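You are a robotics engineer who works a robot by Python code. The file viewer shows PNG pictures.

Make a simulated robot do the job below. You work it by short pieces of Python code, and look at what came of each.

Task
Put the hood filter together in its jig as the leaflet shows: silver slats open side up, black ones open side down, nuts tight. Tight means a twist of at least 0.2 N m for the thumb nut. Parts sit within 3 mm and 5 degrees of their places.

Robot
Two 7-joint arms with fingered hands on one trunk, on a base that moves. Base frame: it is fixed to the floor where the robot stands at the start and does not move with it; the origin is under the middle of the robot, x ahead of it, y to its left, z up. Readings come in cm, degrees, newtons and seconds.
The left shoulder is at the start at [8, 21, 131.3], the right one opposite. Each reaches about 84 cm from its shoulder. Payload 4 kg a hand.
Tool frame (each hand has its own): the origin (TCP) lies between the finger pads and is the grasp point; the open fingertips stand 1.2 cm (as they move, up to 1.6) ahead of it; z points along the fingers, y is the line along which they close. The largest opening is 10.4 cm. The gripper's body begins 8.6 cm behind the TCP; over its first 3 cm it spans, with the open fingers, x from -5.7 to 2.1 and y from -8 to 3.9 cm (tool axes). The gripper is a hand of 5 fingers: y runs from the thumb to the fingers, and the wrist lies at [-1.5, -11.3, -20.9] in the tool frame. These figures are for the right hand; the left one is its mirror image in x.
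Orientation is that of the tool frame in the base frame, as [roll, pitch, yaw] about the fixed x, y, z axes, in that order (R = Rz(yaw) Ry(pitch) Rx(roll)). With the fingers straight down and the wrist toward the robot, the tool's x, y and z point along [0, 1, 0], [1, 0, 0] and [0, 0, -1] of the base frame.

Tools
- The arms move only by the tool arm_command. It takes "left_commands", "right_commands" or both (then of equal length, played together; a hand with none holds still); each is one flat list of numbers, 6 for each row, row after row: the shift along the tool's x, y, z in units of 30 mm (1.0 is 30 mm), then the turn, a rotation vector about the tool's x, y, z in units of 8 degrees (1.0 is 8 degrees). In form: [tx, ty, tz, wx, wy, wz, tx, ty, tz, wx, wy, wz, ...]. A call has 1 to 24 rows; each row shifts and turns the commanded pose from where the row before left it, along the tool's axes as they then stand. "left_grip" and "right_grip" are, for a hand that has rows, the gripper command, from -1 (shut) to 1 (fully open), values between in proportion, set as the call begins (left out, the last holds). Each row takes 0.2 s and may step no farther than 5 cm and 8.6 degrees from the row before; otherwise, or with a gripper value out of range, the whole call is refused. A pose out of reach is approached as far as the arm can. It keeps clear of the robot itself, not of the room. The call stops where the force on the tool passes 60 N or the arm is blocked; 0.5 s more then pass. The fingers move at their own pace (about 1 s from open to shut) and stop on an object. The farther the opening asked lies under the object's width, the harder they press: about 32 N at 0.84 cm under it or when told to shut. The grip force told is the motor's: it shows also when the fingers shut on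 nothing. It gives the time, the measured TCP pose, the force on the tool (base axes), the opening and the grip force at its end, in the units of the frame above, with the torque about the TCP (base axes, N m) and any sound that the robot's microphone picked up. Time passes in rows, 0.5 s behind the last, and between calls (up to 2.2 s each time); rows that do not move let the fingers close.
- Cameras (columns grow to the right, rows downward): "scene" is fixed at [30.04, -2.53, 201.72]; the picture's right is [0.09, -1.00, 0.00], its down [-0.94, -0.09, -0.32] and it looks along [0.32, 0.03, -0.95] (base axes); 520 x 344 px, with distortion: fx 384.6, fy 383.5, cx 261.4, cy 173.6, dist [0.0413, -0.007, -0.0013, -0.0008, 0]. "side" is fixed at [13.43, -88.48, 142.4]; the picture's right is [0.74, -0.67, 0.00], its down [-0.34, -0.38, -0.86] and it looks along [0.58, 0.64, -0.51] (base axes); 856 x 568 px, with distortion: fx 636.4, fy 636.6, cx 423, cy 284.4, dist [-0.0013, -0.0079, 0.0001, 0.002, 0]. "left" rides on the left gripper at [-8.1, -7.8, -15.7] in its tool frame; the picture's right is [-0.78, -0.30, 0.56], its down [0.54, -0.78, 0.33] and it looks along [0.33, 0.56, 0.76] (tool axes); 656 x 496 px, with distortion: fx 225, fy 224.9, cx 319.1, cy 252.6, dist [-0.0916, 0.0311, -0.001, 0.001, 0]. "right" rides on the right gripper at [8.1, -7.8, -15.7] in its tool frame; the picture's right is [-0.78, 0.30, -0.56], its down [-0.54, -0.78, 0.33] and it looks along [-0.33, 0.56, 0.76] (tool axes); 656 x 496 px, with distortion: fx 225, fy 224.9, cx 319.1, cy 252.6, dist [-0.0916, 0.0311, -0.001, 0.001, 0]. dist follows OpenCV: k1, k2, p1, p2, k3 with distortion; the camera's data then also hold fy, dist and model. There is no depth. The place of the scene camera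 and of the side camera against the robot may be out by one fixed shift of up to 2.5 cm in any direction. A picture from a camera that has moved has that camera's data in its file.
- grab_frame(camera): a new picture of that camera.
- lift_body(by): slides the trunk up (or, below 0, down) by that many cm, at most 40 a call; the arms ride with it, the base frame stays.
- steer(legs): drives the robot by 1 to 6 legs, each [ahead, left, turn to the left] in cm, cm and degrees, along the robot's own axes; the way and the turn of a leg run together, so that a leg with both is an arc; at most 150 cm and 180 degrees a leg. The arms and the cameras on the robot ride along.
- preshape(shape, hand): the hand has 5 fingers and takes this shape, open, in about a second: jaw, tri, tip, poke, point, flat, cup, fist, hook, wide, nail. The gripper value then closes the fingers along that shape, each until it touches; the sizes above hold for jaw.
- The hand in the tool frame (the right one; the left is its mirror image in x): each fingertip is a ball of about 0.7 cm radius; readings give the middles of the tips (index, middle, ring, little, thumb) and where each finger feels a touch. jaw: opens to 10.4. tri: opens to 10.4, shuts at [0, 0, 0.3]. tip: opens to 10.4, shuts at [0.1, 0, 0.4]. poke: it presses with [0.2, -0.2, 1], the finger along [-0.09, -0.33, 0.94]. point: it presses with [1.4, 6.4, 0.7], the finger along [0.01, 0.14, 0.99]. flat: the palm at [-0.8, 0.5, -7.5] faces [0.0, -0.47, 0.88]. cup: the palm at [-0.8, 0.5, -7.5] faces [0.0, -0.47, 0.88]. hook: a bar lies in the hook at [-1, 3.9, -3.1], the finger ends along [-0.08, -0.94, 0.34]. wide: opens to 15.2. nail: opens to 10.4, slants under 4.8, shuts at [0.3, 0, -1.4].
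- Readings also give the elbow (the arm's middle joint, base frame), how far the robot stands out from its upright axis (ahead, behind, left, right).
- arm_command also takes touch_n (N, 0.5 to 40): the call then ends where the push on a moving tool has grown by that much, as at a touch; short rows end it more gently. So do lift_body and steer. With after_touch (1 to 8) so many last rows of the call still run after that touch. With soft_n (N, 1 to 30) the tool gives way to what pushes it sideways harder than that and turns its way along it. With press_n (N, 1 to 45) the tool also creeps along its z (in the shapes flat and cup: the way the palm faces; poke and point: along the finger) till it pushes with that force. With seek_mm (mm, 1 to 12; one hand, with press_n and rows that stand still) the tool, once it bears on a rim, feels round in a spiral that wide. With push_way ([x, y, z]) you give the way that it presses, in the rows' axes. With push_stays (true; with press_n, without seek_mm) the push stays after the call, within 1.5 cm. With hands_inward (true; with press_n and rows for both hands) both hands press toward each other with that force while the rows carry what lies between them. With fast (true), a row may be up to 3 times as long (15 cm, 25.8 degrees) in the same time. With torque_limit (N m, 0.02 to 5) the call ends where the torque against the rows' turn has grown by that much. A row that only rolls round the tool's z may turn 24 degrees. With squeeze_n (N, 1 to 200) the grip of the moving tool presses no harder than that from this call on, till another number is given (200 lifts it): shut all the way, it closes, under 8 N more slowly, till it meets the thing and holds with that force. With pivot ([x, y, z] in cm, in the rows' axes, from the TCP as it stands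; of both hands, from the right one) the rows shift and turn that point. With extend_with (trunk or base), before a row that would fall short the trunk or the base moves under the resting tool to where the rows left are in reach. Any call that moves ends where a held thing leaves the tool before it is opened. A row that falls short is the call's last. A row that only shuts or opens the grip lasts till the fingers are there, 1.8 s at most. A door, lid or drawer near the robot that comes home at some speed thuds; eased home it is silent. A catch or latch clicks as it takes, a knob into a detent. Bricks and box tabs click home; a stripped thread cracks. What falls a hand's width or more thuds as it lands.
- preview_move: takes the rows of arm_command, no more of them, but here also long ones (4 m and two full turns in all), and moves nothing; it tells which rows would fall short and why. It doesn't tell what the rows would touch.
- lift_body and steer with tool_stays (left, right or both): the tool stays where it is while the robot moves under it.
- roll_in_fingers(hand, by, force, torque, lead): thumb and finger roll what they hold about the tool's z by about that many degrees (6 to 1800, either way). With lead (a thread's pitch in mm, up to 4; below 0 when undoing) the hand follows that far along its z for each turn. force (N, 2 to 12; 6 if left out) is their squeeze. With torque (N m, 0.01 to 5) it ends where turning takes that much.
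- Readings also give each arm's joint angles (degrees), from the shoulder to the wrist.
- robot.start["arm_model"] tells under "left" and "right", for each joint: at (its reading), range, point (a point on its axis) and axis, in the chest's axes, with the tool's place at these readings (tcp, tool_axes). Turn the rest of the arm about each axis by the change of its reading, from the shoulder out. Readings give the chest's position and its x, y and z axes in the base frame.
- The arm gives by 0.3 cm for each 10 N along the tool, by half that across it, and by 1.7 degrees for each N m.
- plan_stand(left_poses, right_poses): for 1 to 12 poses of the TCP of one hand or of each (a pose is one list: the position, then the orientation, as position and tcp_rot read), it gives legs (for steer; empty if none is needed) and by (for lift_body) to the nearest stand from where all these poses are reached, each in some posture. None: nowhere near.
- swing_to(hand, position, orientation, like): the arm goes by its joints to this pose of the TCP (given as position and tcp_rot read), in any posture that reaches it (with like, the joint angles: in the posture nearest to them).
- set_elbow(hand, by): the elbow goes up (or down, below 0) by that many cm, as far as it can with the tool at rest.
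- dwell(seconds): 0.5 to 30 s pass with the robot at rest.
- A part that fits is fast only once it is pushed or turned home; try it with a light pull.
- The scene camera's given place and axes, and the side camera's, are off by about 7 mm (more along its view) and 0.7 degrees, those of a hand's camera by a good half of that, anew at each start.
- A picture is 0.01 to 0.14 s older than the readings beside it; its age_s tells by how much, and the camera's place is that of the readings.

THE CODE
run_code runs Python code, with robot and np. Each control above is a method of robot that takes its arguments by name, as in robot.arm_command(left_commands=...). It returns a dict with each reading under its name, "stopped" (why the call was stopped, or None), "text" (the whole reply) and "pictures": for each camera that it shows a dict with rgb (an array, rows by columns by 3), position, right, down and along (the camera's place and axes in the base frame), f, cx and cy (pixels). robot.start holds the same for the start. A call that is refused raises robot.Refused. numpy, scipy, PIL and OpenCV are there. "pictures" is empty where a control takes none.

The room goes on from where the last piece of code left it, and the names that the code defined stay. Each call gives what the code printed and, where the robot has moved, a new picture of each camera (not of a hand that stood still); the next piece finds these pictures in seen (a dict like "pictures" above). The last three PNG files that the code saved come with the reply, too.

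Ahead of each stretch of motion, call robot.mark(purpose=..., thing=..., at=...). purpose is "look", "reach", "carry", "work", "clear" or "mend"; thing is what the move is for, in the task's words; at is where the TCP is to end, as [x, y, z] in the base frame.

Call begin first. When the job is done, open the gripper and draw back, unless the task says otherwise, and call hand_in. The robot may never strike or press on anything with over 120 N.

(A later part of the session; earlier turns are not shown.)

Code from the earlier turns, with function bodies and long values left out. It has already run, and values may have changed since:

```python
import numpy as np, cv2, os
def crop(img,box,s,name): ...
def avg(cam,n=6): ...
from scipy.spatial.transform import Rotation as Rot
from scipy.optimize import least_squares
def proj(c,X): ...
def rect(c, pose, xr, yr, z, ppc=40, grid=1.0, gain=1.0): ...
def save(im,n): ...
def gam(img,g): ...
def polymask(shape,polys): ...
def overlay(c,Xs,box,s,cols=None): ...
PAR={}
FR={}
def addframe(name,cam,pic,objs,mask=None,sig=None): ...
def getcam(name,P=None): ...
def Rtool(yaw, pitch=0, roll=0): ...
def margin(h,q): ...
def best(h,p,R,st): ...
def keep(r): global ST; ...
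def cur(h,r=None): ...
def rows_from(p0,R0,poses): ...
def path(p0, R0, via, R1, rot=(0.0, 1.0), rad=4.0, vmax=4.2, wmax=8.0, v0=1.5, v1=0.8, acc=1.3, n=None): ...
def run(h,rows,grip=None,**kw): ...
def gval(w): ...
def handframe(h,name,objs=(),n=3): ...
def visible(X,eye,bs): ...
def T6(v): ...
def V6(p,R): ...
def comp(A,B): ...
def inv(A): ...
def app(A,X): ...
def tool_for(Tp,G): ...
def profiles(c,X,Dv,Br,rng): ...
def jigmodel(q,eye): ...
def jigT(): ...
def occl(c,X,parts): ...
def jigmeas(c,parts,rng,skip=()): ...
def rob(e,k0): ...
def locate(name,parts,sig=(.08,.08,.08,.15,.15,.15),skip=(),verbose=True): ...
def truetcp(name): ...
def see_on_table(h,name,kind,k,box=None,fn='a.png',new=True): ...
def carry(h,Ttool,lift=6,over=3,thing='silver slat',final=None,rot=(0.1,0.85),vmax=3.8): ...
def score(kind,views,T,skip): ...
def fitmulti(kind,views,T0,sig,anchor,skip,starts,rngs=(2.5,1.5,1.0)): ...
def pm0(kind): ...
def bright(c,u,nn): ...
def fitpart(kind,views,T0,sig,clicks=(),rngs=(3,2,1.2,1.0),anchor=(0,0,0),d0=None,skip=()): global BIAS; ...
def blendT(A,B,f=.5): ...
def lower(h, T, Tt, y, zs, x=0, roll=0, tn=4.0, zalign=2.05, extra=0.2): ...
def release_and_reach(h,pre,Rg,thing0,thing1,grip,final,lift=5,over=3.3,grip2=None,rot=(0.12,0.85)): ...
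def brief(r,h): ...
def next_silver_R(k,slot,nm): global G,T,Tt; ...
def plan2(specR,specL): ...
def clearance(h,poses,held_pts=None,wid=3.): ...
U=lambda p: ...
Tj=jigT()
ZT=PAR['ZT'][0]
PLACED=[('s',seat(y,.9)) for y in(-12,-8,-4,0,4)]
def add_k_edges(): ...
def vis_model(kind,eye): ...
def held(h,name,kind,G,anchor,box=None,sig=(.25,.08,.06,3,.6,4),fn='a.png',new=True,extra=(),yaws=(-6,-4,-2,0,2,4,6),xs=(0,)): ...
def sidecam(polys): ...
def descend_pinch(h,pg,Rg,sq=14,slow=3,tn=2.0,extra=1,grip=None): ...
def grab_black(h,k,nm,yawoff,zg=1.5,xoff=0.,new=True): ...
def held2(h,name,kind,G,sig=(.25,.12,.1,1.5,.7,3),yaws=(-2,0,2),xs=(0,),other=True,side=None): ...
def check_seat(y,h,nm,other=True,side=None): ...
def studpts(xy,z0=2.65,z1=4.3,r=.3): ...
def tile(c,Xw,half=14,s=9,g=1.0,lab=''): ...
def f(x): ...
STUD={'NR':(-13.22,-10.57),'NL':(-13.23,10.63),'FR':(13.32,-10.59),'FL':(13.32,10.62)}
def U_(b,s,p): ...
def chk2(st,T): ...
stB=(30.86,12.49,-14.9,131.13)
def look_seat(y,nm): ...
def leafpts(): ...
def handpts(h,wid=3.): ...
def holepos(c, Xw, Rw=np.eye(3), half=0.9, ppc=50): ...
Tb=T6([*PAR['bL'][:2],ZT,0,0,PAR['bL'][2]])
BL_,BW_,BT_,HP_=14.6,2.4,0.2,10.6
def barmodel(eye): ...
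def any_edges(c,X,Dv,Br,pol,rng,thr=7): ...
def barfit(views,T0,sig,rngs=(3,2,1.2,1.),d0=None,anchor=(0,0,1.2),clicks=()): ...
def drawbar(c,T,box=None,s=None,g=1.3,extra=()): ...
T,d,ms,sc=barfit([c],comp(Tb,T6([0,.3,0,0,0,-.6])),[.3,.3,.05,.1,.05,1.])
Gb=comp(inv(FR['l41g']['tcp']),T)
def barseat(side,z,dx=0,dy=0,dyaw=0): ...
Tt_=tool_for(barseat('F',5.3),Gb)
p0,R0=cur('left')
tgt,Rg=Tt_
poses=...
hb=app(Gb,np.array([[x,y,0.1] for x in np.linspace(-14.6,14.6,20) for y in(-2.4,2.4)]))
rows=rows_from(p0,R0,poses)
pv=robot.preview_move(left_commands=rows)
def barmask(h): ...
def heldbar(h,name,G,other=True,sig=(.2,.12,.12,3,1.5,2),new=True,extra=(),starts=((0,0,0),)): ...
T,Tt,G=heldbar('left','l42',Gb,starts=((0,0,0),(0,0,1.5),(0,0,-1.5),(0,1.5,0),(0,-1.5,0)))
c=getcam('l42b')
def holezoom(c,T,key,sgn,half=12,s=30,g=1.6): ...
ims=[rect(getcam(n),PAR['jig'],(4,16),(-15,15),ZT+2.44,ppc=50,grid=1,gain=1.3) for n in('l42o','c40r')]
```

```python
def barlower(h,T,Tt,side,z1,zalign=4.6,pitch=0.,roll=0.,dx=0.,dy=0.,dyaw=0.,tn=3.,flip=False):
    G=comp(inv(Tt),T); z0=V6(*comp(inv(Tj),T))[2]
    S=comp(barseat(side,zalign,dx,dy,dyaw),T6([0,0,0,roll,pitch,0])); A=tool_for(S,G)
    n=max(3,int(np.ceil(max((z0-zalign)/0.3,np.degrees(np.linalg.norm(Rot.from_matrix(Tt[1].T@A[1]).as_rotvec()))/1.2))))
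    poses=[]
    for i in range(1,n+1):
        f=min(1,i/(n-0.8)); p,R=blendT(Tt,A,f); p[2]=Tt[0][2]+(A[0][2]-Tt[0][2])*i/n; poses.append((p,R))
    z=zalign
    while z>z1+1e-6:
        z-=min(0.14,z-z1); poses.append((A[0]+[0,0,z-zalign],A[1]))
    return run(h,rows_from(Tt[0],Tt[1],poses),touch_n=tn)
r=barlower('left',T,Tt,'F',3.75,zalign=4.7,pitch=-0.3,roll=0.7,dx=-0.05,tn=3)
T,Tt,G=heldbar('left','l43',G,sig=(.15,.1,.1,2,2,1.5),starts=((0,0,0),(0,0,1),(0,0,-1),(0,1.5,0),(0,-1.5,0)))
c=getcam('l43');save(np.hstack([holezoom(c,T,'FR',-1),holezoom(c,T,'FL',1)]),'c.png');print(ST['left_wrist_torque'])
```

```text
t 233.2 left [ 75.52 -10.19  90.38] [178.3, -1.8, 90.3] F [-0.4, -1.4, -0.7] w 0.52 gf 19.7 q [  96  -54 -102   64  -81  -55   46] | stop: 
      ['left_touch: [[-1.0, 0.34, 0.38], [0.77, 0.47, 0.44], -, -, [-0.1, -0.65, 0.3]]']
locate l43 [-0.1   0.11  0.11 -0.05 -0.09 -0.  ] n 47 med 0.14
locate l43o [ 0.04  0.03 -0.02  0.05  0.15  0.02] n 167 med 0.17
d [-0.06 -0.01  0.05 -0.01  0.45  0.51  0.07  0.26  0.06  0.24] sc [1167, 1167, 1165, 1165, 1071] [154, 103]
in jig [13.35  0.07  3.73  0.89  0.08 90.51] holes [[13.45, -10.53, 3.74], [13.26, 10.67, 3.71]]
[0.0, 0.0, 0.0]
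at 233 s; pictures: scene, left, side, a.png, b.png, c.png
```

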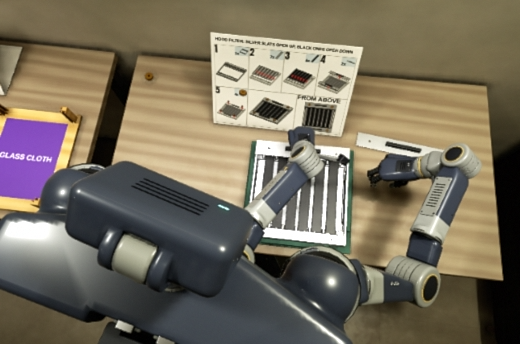

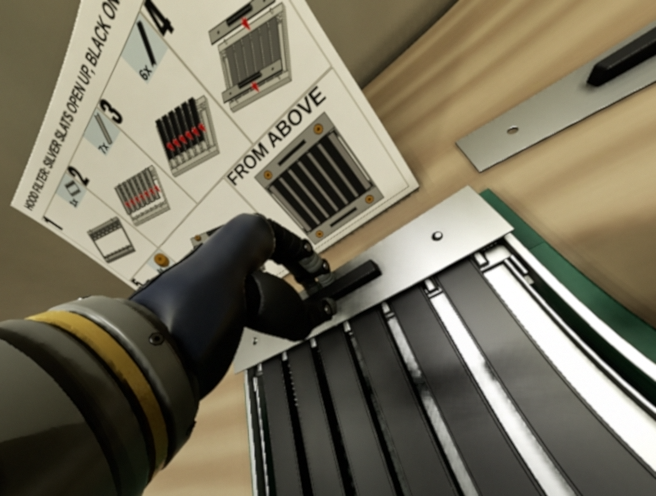

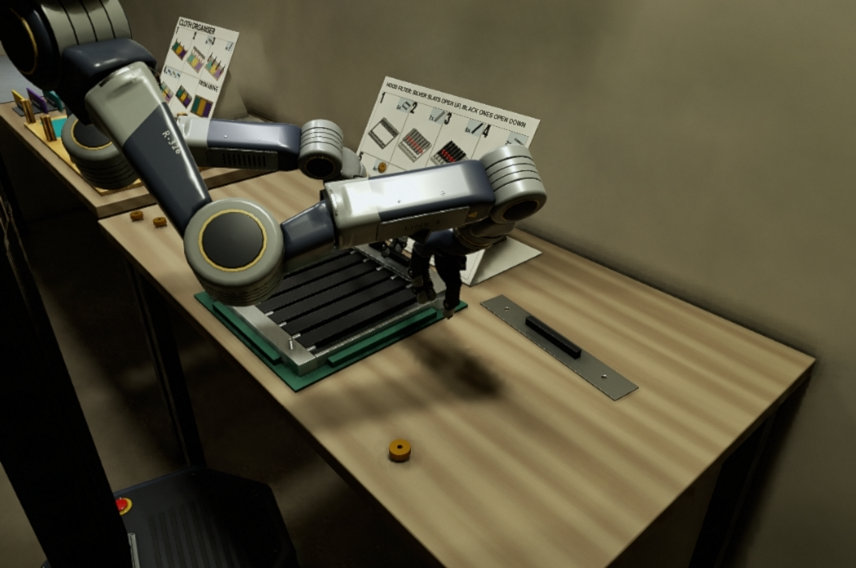

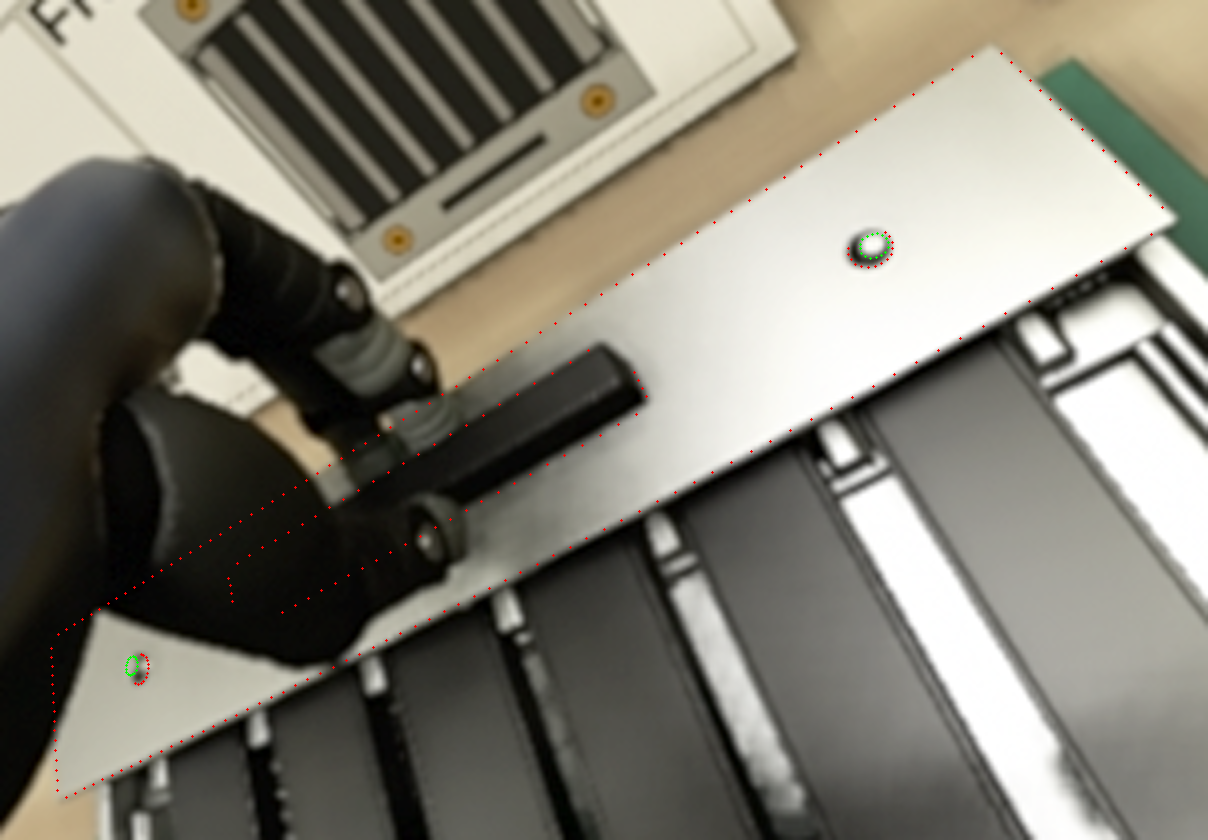

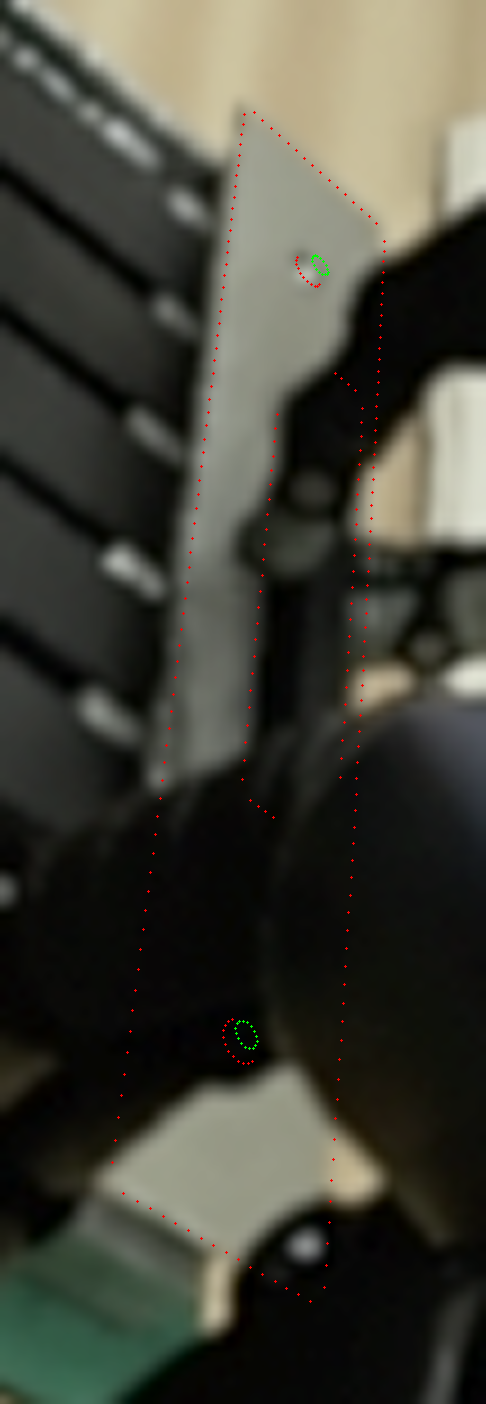

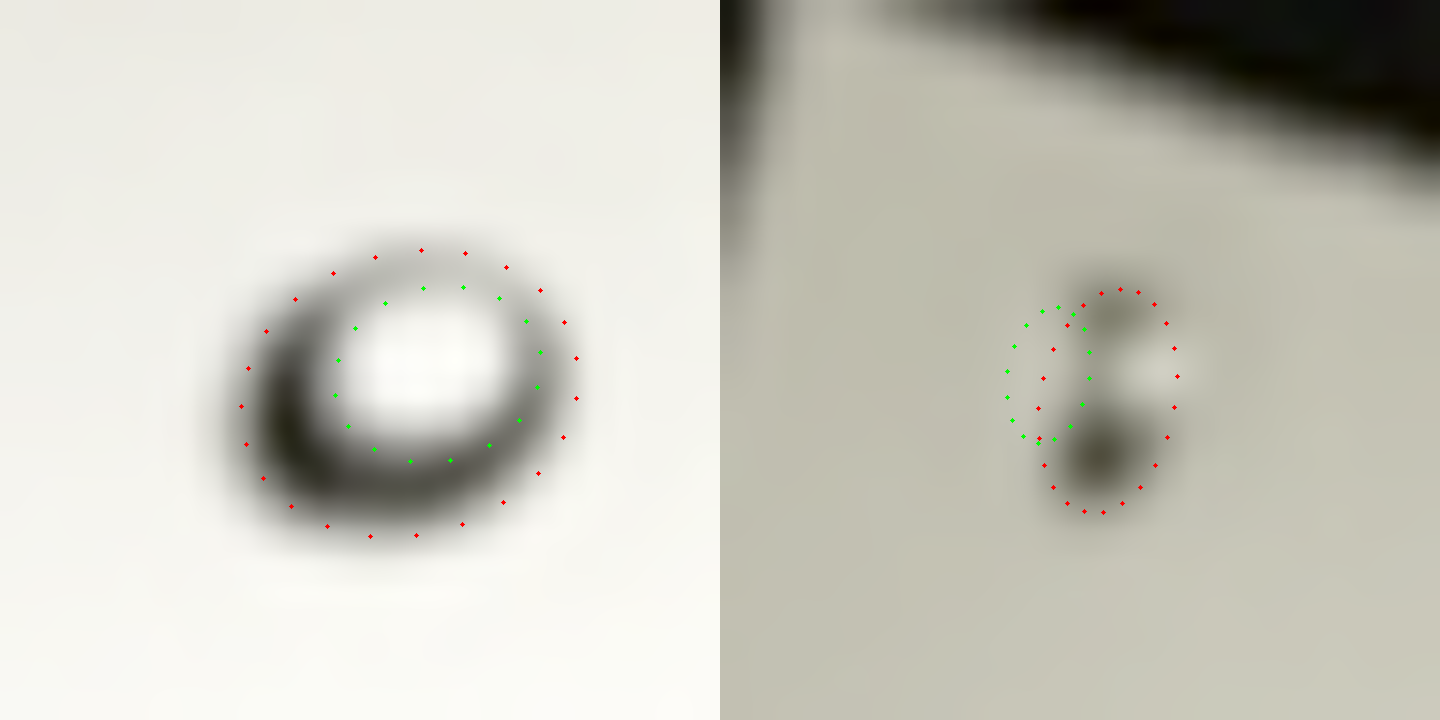

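```python
robot.mark(purpose='carry',thing='bar',at=[75.5,-10.2,89.2])
A=tool_for(comp(barseat('F',3.73,0,0,0.15),T6([0,0,0,0.3,0,0])),G)
zs=[-.25,-.5,-.72,-.9,-1.02,-1.12,-1.22,-1.32,-1.42]
poses=[(blendT(Tt,A,min(1,(i+1)/3))[0]*[1,1,0]+[0,0,Tt[0][2]+z],blendT(Tt,A,min(1,(i+1)/3))[1]) for i,z in enumerate(zs)]
r=run('left',rows_from(Tt[0],Tt[1],poses),touch_n=5)
T,Tt,G=heldbar('left','l44',G,sig=(.15,.1,.1,2,2,1.5),starts=((0,0,0),(0,1,0),(0,-1,0)))
c=getcam('l44');save(np.hstack([holezoom(c,T,'FR',-1,16,22),holezoom(c,T,'FL',1,16,22)]),'c.png');print(ST['left_wrist_torque'])
```

```text
t 235.8 left [ 75.41 -10.13  89.35] [177.8, -1.9, 90.3] F [0.6, -0.5, 0.6] w 0.53 gf 20.2 q [  97  -53 -102   63  -82  -54   48] | stop: stopped in row 9 (left hand): the force on the tool changed by as much as was asked; the commanded pose now li
      ['left_touch: [[-0.91, 0.36, 0.42], [0.8, 0.5, 0.45], -, -, [-0.01, -0.78, 0.29]]']
locate l44 [-0.03  0.01  0.   -0.   -0.06  0.06] n 51 med 0.17
locate l44o [ 0.04  0.04 -0.03  0.05  0.17  0.01] n 166 med 0.17
d [ 0.16  0.1  -0.    0.59  0.2  -0.23  0.01  0.24  0.02  0.21] sc [1402, 1402, 1402] [153, 110]
in jig [13.15  0.11  2.76  0.98  0.17 90.17] holes [[13.19, -10.49, 2.79], [13.12, 10.71, 2.73]]
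[0.01, 0.06, -0.03]
at 236 s; pictures: scene, left, side, a.png, b.png, c.png
```

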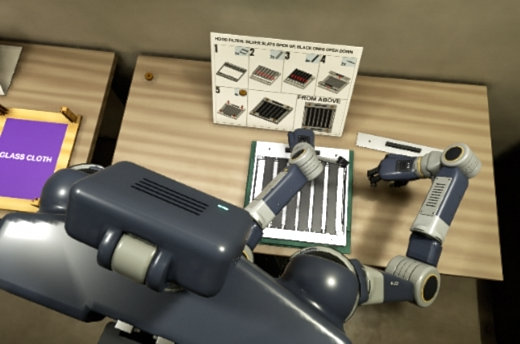

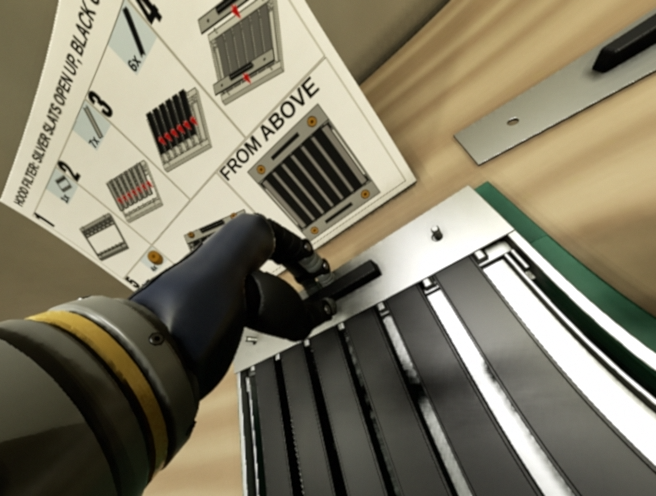

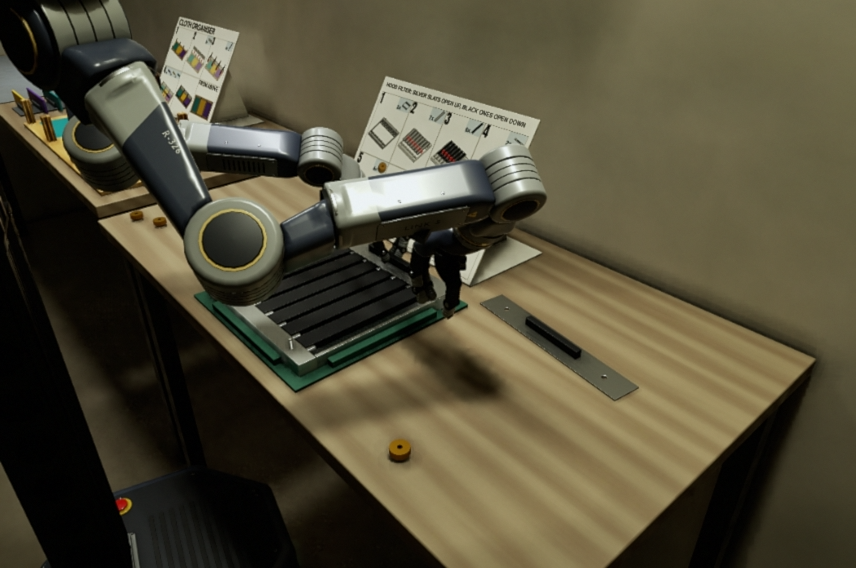

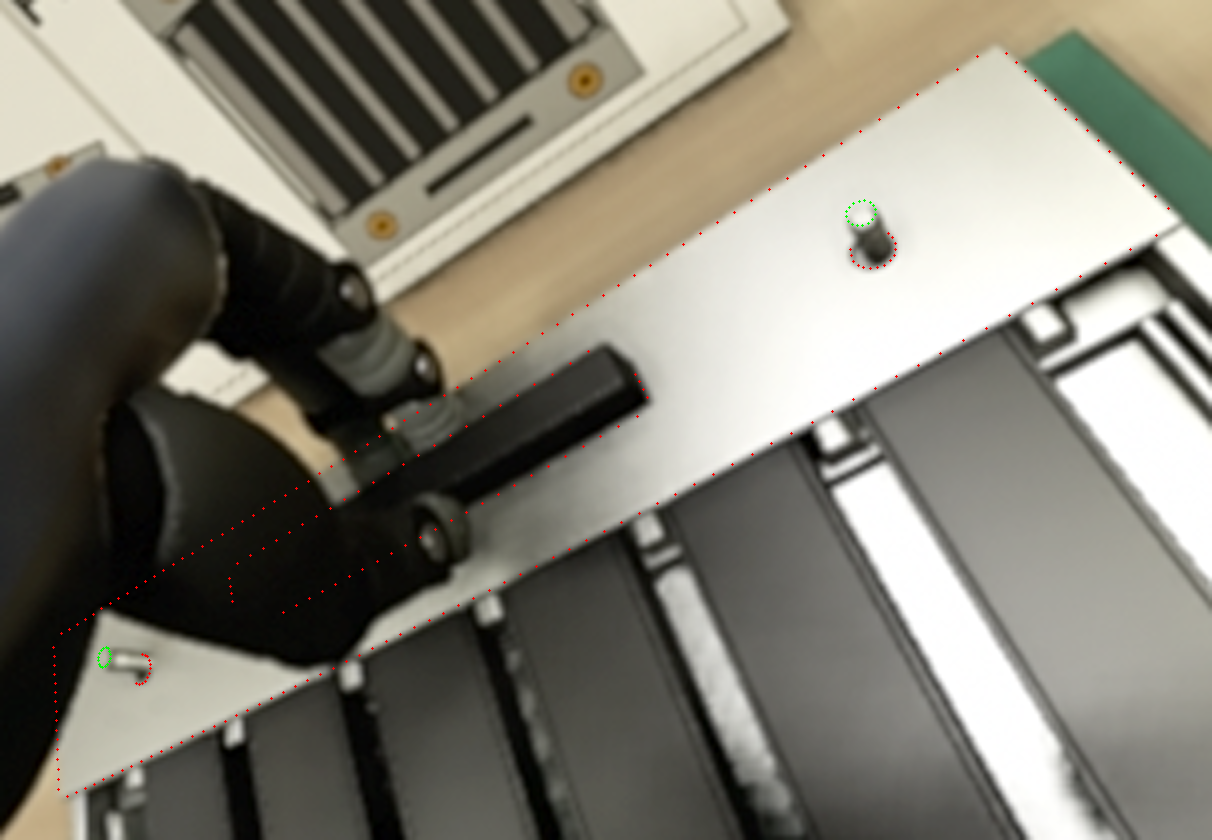

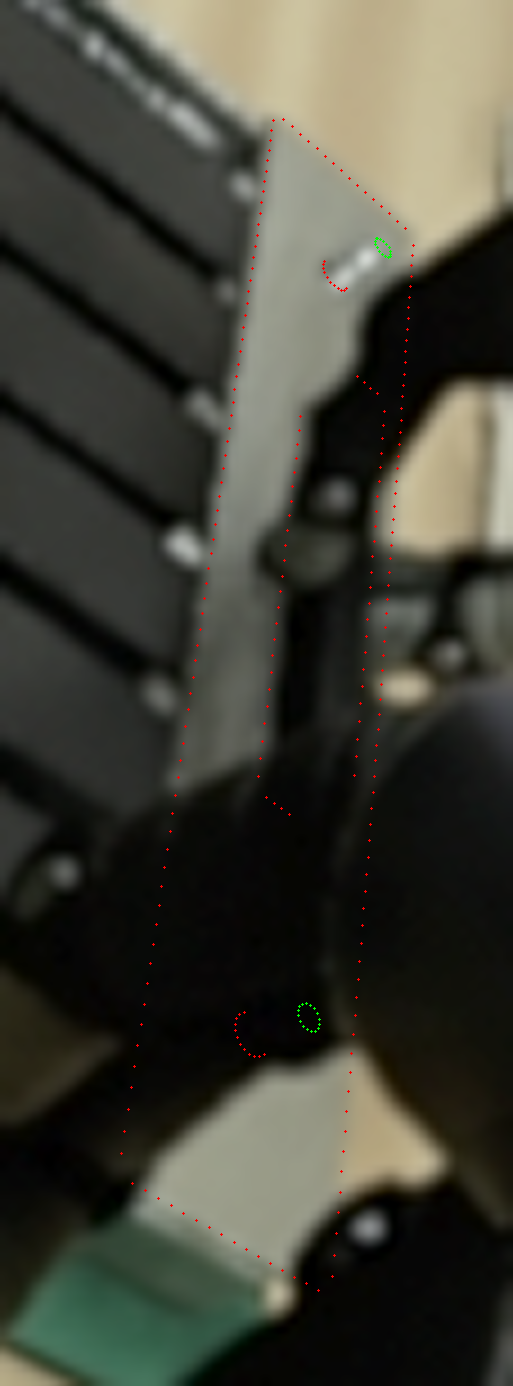

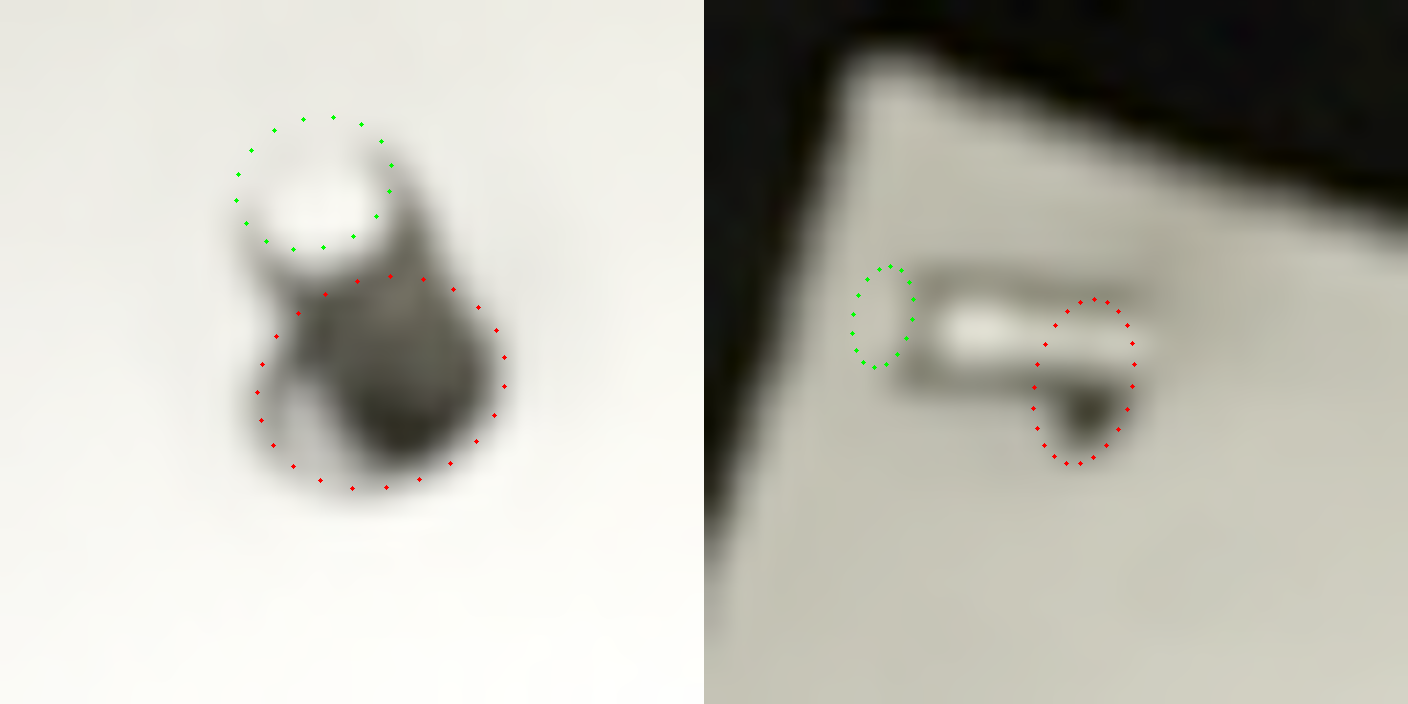

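```python
PLACED.append(('b',barseat('F',2.65)))
def nutpts(p,r=1.35,h=1.4,rh=.3,R=np.eye(3)):
    t=np.linspace(0,2*np.pi,40,endpoint=False); C=np.c_[np.cos(t),np.sin(t),0*t]
    return np.vstack([C*r,C*r+[0,0,h],C[::2]*rh+[0,0,h]])@R.T+p
def nuttile(nm,p,half=32,s=8,g=1.5,**kw):
    return tile(getcam(nm),nutpts(p,**kw),half,s,g,nm)
n3=np.r_[PAR['Pn3'][:2],ZT];n1=np.r_[PAR['Pn1'][:2],ZT];n0=np.r_[PAR['Pn0'][:2],ZT]
crop(gam(getcam('l41g')['rgb'],1.5),(255,425,325,495),14,'a.png')
crop(gam(getcam('l32g')['rgb'],1.5),(556,0,656,100),10,'b.png')
save(np.vstack([np.hstack([nuttile('l41',n3),nuttile('l41g',n3),nuttile('l32',n1,43,6)[:512,:512]]),np.hstack([nuttile('side30',n0,16,16),nuttile('side30',n3,16,16),nuttile('l38',n0,16,16)])]),'c.png')
```

```text
at 236 s; pictures: a.png, b.png, c.png
```

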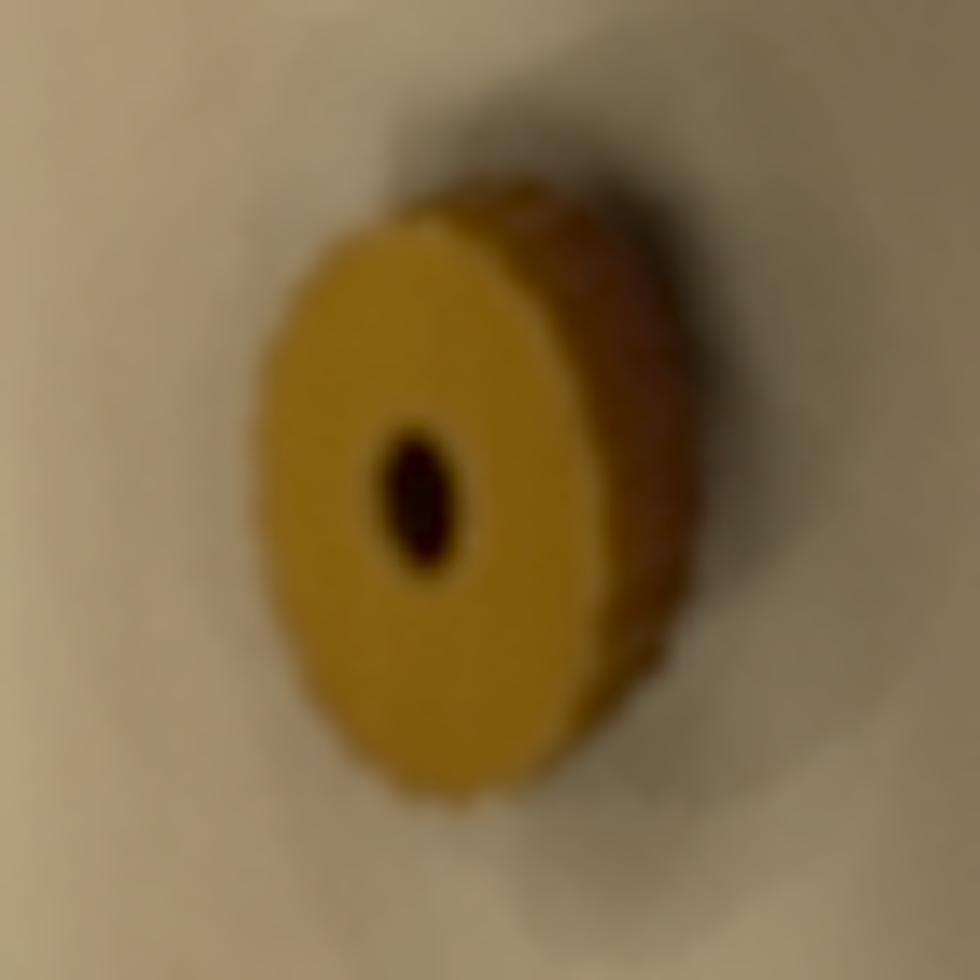

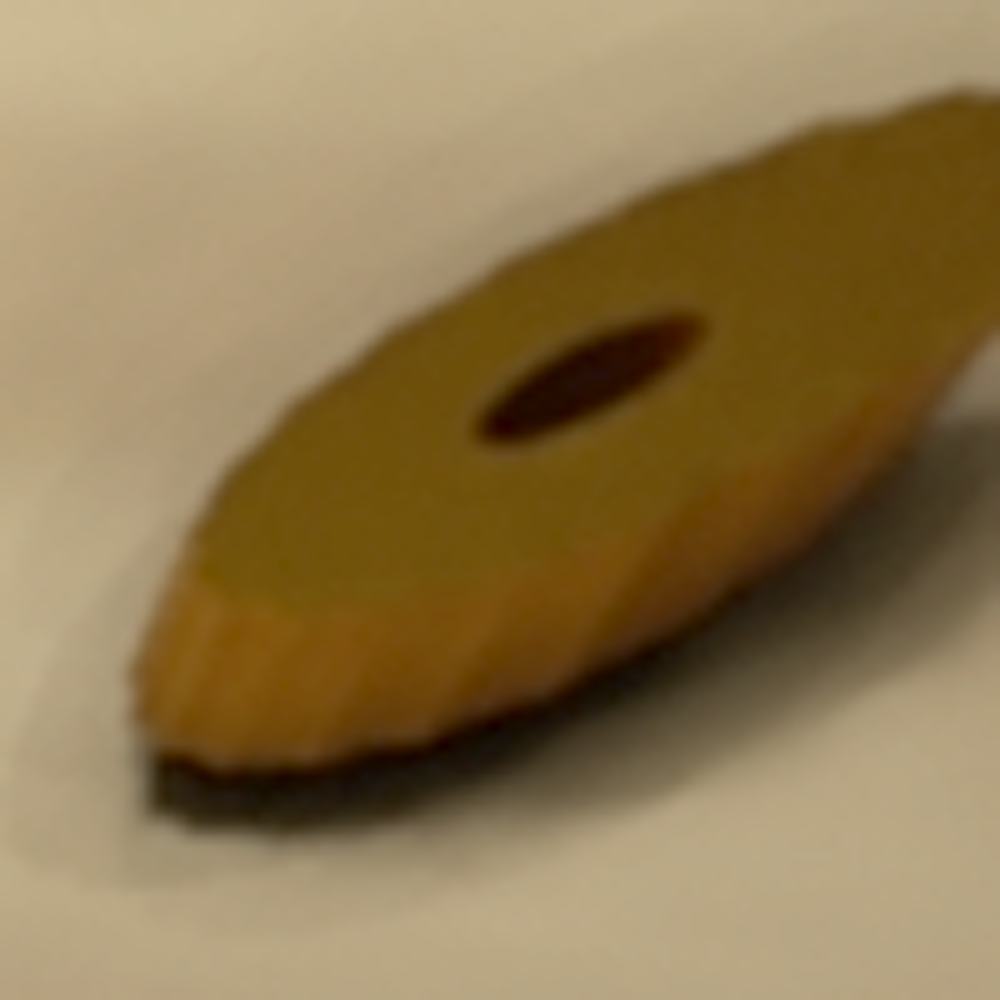

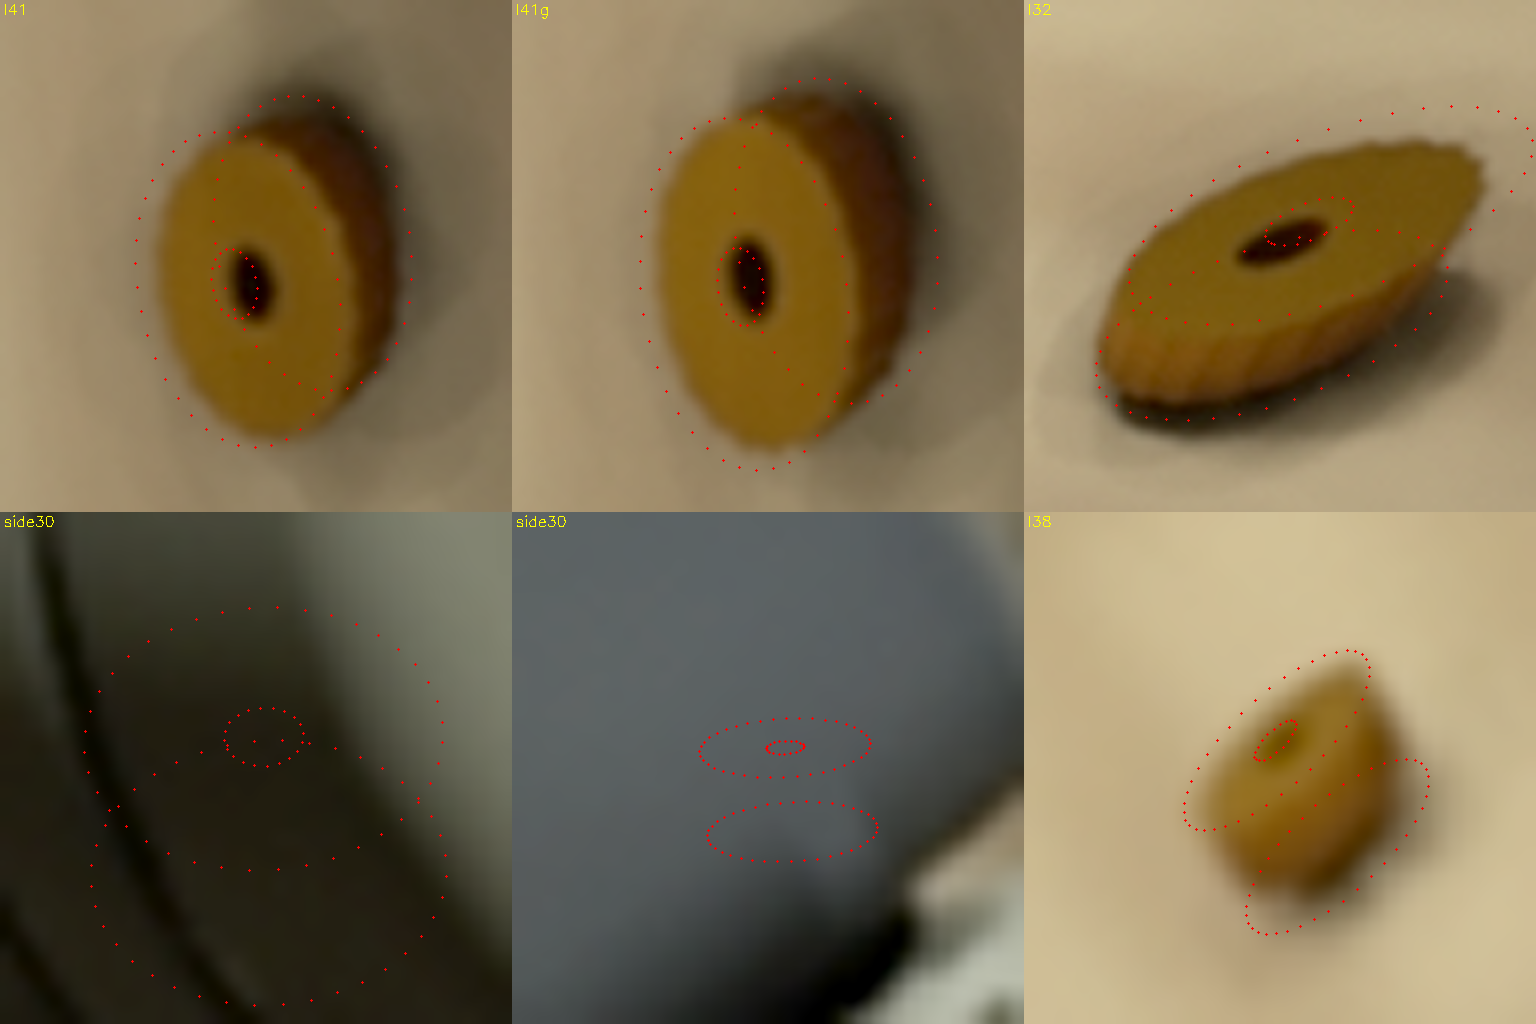

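```python
sp=avg('side',12); addframe('side44','side',sp,[]); cs=getcam('side44')
ims=[nuttile('side44',n0,18,20,g=1.6,r=1.25),tile(cs,n1[None]+[0,0,.7],12,30,1.6)]
save(np.hstack(ims),'a.png')
ims=[]
for nm,p in (('l19',n0),('l26g',n0),('r18',n1),('r24',n1),('l37g',n0),('l27',n0)):
    ims.append(tile(getcam(nm),p[None]+[0,0,.7],12,20,1.5,nm))
save(np.vstack([np.hstack(ims[:3]),np.hstack(ims[3:])]),'b.png')
```

```text
at 236 s; pictures: a.png, b.png
```

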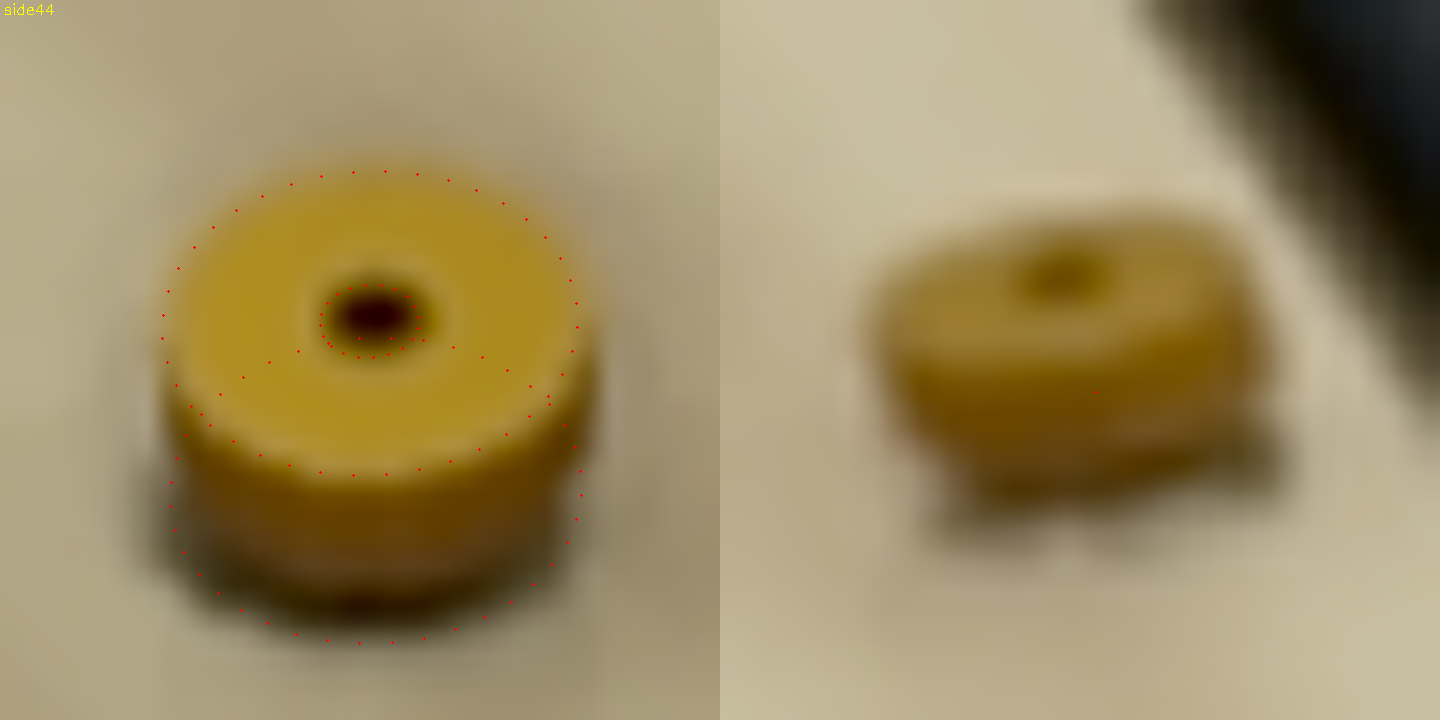

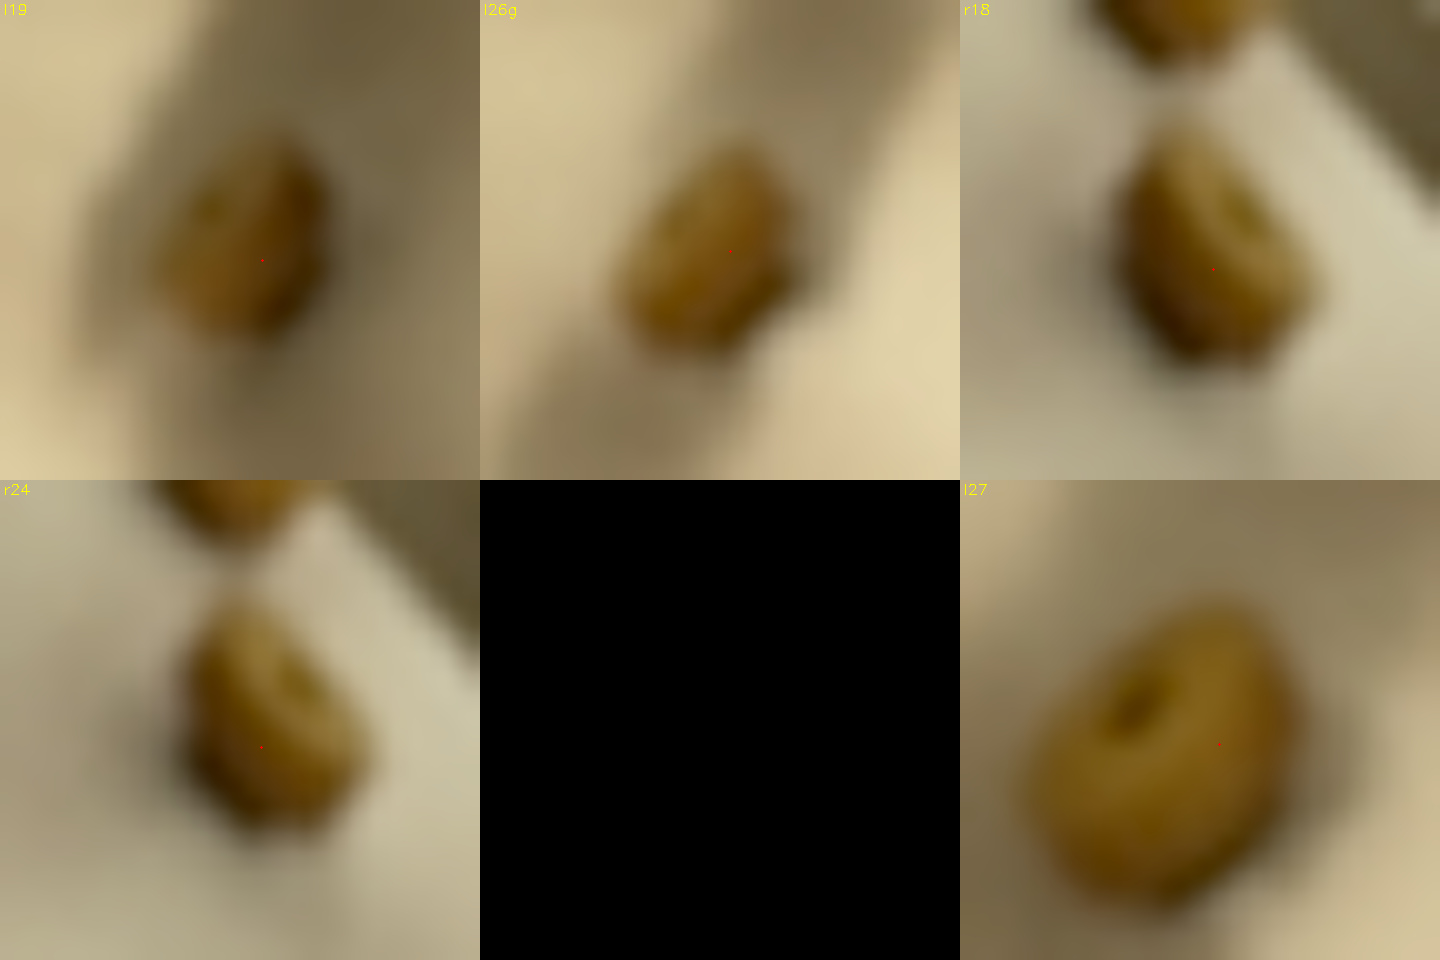

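```python
def bestyaw(h,p,st,yaws):
    o=[]
    for y in yaws:
        b=best(h,p,Rtool(y),st); o.append((int(margin(h,b[1]).min()) if b[2]<.5 else -1,y))
    return o
LY=(-20,10,40,70,100);RY=(80,110,140,170,200)
for st in [(16,0,0,131.3),(18,2,-10,131.3),(14,-2,-5,131.3)]:
    print(st)
    print('  barN',bestyaw('right',[48.8,-9.4,89.3],st,(88.6,)),'bR',bestyaw('right',[80.5,-42,86.5],st,(81,)))
    for n,p in(('FL',[75.6,.6,89.5]),('NL',[49.1,1.3,89.5]),('NR',[48.6,-20,89.5]),('FR',[75.1,-20.6,89.5]),('n1',[53.5,39,86.3]),('n2',[51,45.3,86.3])): print('  L',n,bestyaw('left',p,st,LY))
    for n,p in(('FR',[75.1,-20.6,89.5]),('NR',[48.6,-20,89.5]),('n0',[48.4,-44,86.3])): print('  R',n,bestyaw('right',p,st,RY))
print('n3',bestyaw('left',[99.5,43.4,86.3],stB,(30,45,60,75,90,105)))
```

```text
(16, 0, 0, 131.3)
  barN [(28, 88.6)] bR [(38, 81)]
  L FL [(-1, -20), (33, 10), (53, 40), (60, 70), (54, 100)]
  L NL [(42, -20), (40, 10), (34, 40), (33, 70), (39, 100)]
  L NR [(55, -20), (60, 10), (50, 40), (37, 70), (23, 100)]
  L FR [(-1, -20), (-1, 10), (13, 40), (16, 70), (-1, 100)]
  L n1 [(23, -20), (22, 10), (18, 40), (30, 70), (45, 100)]
  L n2 [(19, -20), (21, 10), (17, 40), (25, 70), (42, 100)]
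  R FR [(55, 80), (60, 110), (55, 140), (34, 170), (-1, 200)]
  R NR [(23, 80), (25, 110), (32, 140), (20, 170), (31, 200)]
  R n0 [(46, 80), (22, 110), (11, 140), (13, 170), (21, 200)]
(18, 2, -10, 131.3)
  barN [(29, 88.6)] bR [(28, 81)]
  L FL [(30, -20), (52, 10), (60, 40), (54, 70), (52, 100)]
  L NL [(40, -20), (33, 10), (27, 40), (28, 70), (35, 100)]
  L NR [(55, -20), (57, 10), (47, 40), (33, 70), (19, 100)]
  L FR [(-1, -20), (18, 10), (37, 40), (37, 70), (18, 100)]
  L n1 [(13, -20), (2, 10), (8, 40), (39, 70), (39, 100)]
  L n2 [(10, -20), (3, 10), (5, 40), (18, 70), (46, 100)]
  R FR [(57, 80), (62, 110), (49, 140), (23, 170), (-1, 200)]
  R NR [(25, 80), (27, 110), (32, 140), (27, 170), (34, 200)]
  R n0 [(42, 80), (25, 110), (19, 140), (27, 170), (19, 200)]
(14, -2, -5, 131.3)
  barN [(34, 88.6)] bR [(25, 81)]
  L FL [(-1, -20), (34, 10), (54, 40), (60, 70), (59, 100)]
  L NL [(41, -20), (36, 10), (32, 40), (30, 70), (35, 100)]
  L NR [(53, -20), (58, 10), (49, 40), (38, 70), (23, 100)]
  L FR [(-1, -20), (-1, 10), (23, 40), (27, 70), (2, 100)]
  L n1 [(21, -20), (20, 10), (21, 40), (29, 70), (46, 100)]
  L n2 [(17, -20), (19, 10), (18, 40), (24, 70), (40, 100)]
  R FR [(59, 80), (59, 110), (44, 140), (13, 170), (-1, 200)]
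  R NR [(28, 80), (29, 110), (34, 140), (30, 170), (35, 200)]
  R n0 [(46, 80), (28, 110), (18, 140), (25, 170), (21, 200)]
n3 [(-1, 30), (18, 45), (34, 60), (43, 75), (49, 90), (52, 105)]
at 236 s; pictures: none, as the robot has not moved
```

```python
p0,R0=cur('left')
robot.mark(purpose='clear',thing='bar',at=[75.4,-10,95])
r=run('left',[0]*6,gval(2.6))
p0,R0=cur('left'); hov=np.array([95,41,93.5])
poses=path(p0,R0,[p0+[0,0,6],np.array([75,28,95.]),hov],Rtool(70),rot=(0.15,.9),rad=[4,12],v0=.8,v1=1.2,vmax=4.2)
print(len(poses),clearance('left',poses))
rows=rows_from(p0,R0,poses); pv=robot.preview_move(left_commands=rows);print(pv['text'][:30])
if pv['text'].startswith('every'):
    robot.mark(purpose='reach',thing='thumb nut',at=[99.5,43.4,86.35])
    r=run('left',rows);print(ST['left_elbow'])
    r=keep(robot.preshape(shape='tip',hand='left'));brief(r,'left');print(ST['left_fingertips'])
    c=handframe('left','l45',[],3)
    save(nuttile('l45',n3,25,20,r=1.28),'a.png')
```

```text
t 237.3 left [ 75.41 -10.08  89.3 ] [177.8, -1.9, 90.2] F [0.2, -0.1, 0.2] w 2.6 gf 0.1 q [  97  -53 -102   63  -82  -54   48] | stop: 
      ['left_mean force: [0.18, -0.07, 0.72]', 'left_touch: [-, -, -, -, [-0.01, -2.5, 1.2]]']
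18 6.7
every row is in reach
left fin
t 242.1 left [95.19 40.96 93.61] [179.9, 0.1, 70.1] F [0.4, 0.2, 0.1] w 2.42 gf 0.1 q [ 66  44 -55  70  49 -63 -23] | stop: 
[55.44, 47.31, 109.19]
t 243.0 left [95.18 40.95 93.61] [179.9, 0.1, 70.1] F [0.0, -0.4, 0.2] w 9.93 gf 0.2 q [ 66  44 -55  70  49 -63 -23] | stop: 
[[-0.15, 5.79, 0.31], [0.88, -0.45, -4.33], [2.46, -0.72, -5.51], [3.59, -0.86, -6.19], [0.03, -5.78, 0.26]]
at 243 s; pictures: scene, left, side, a.png
```

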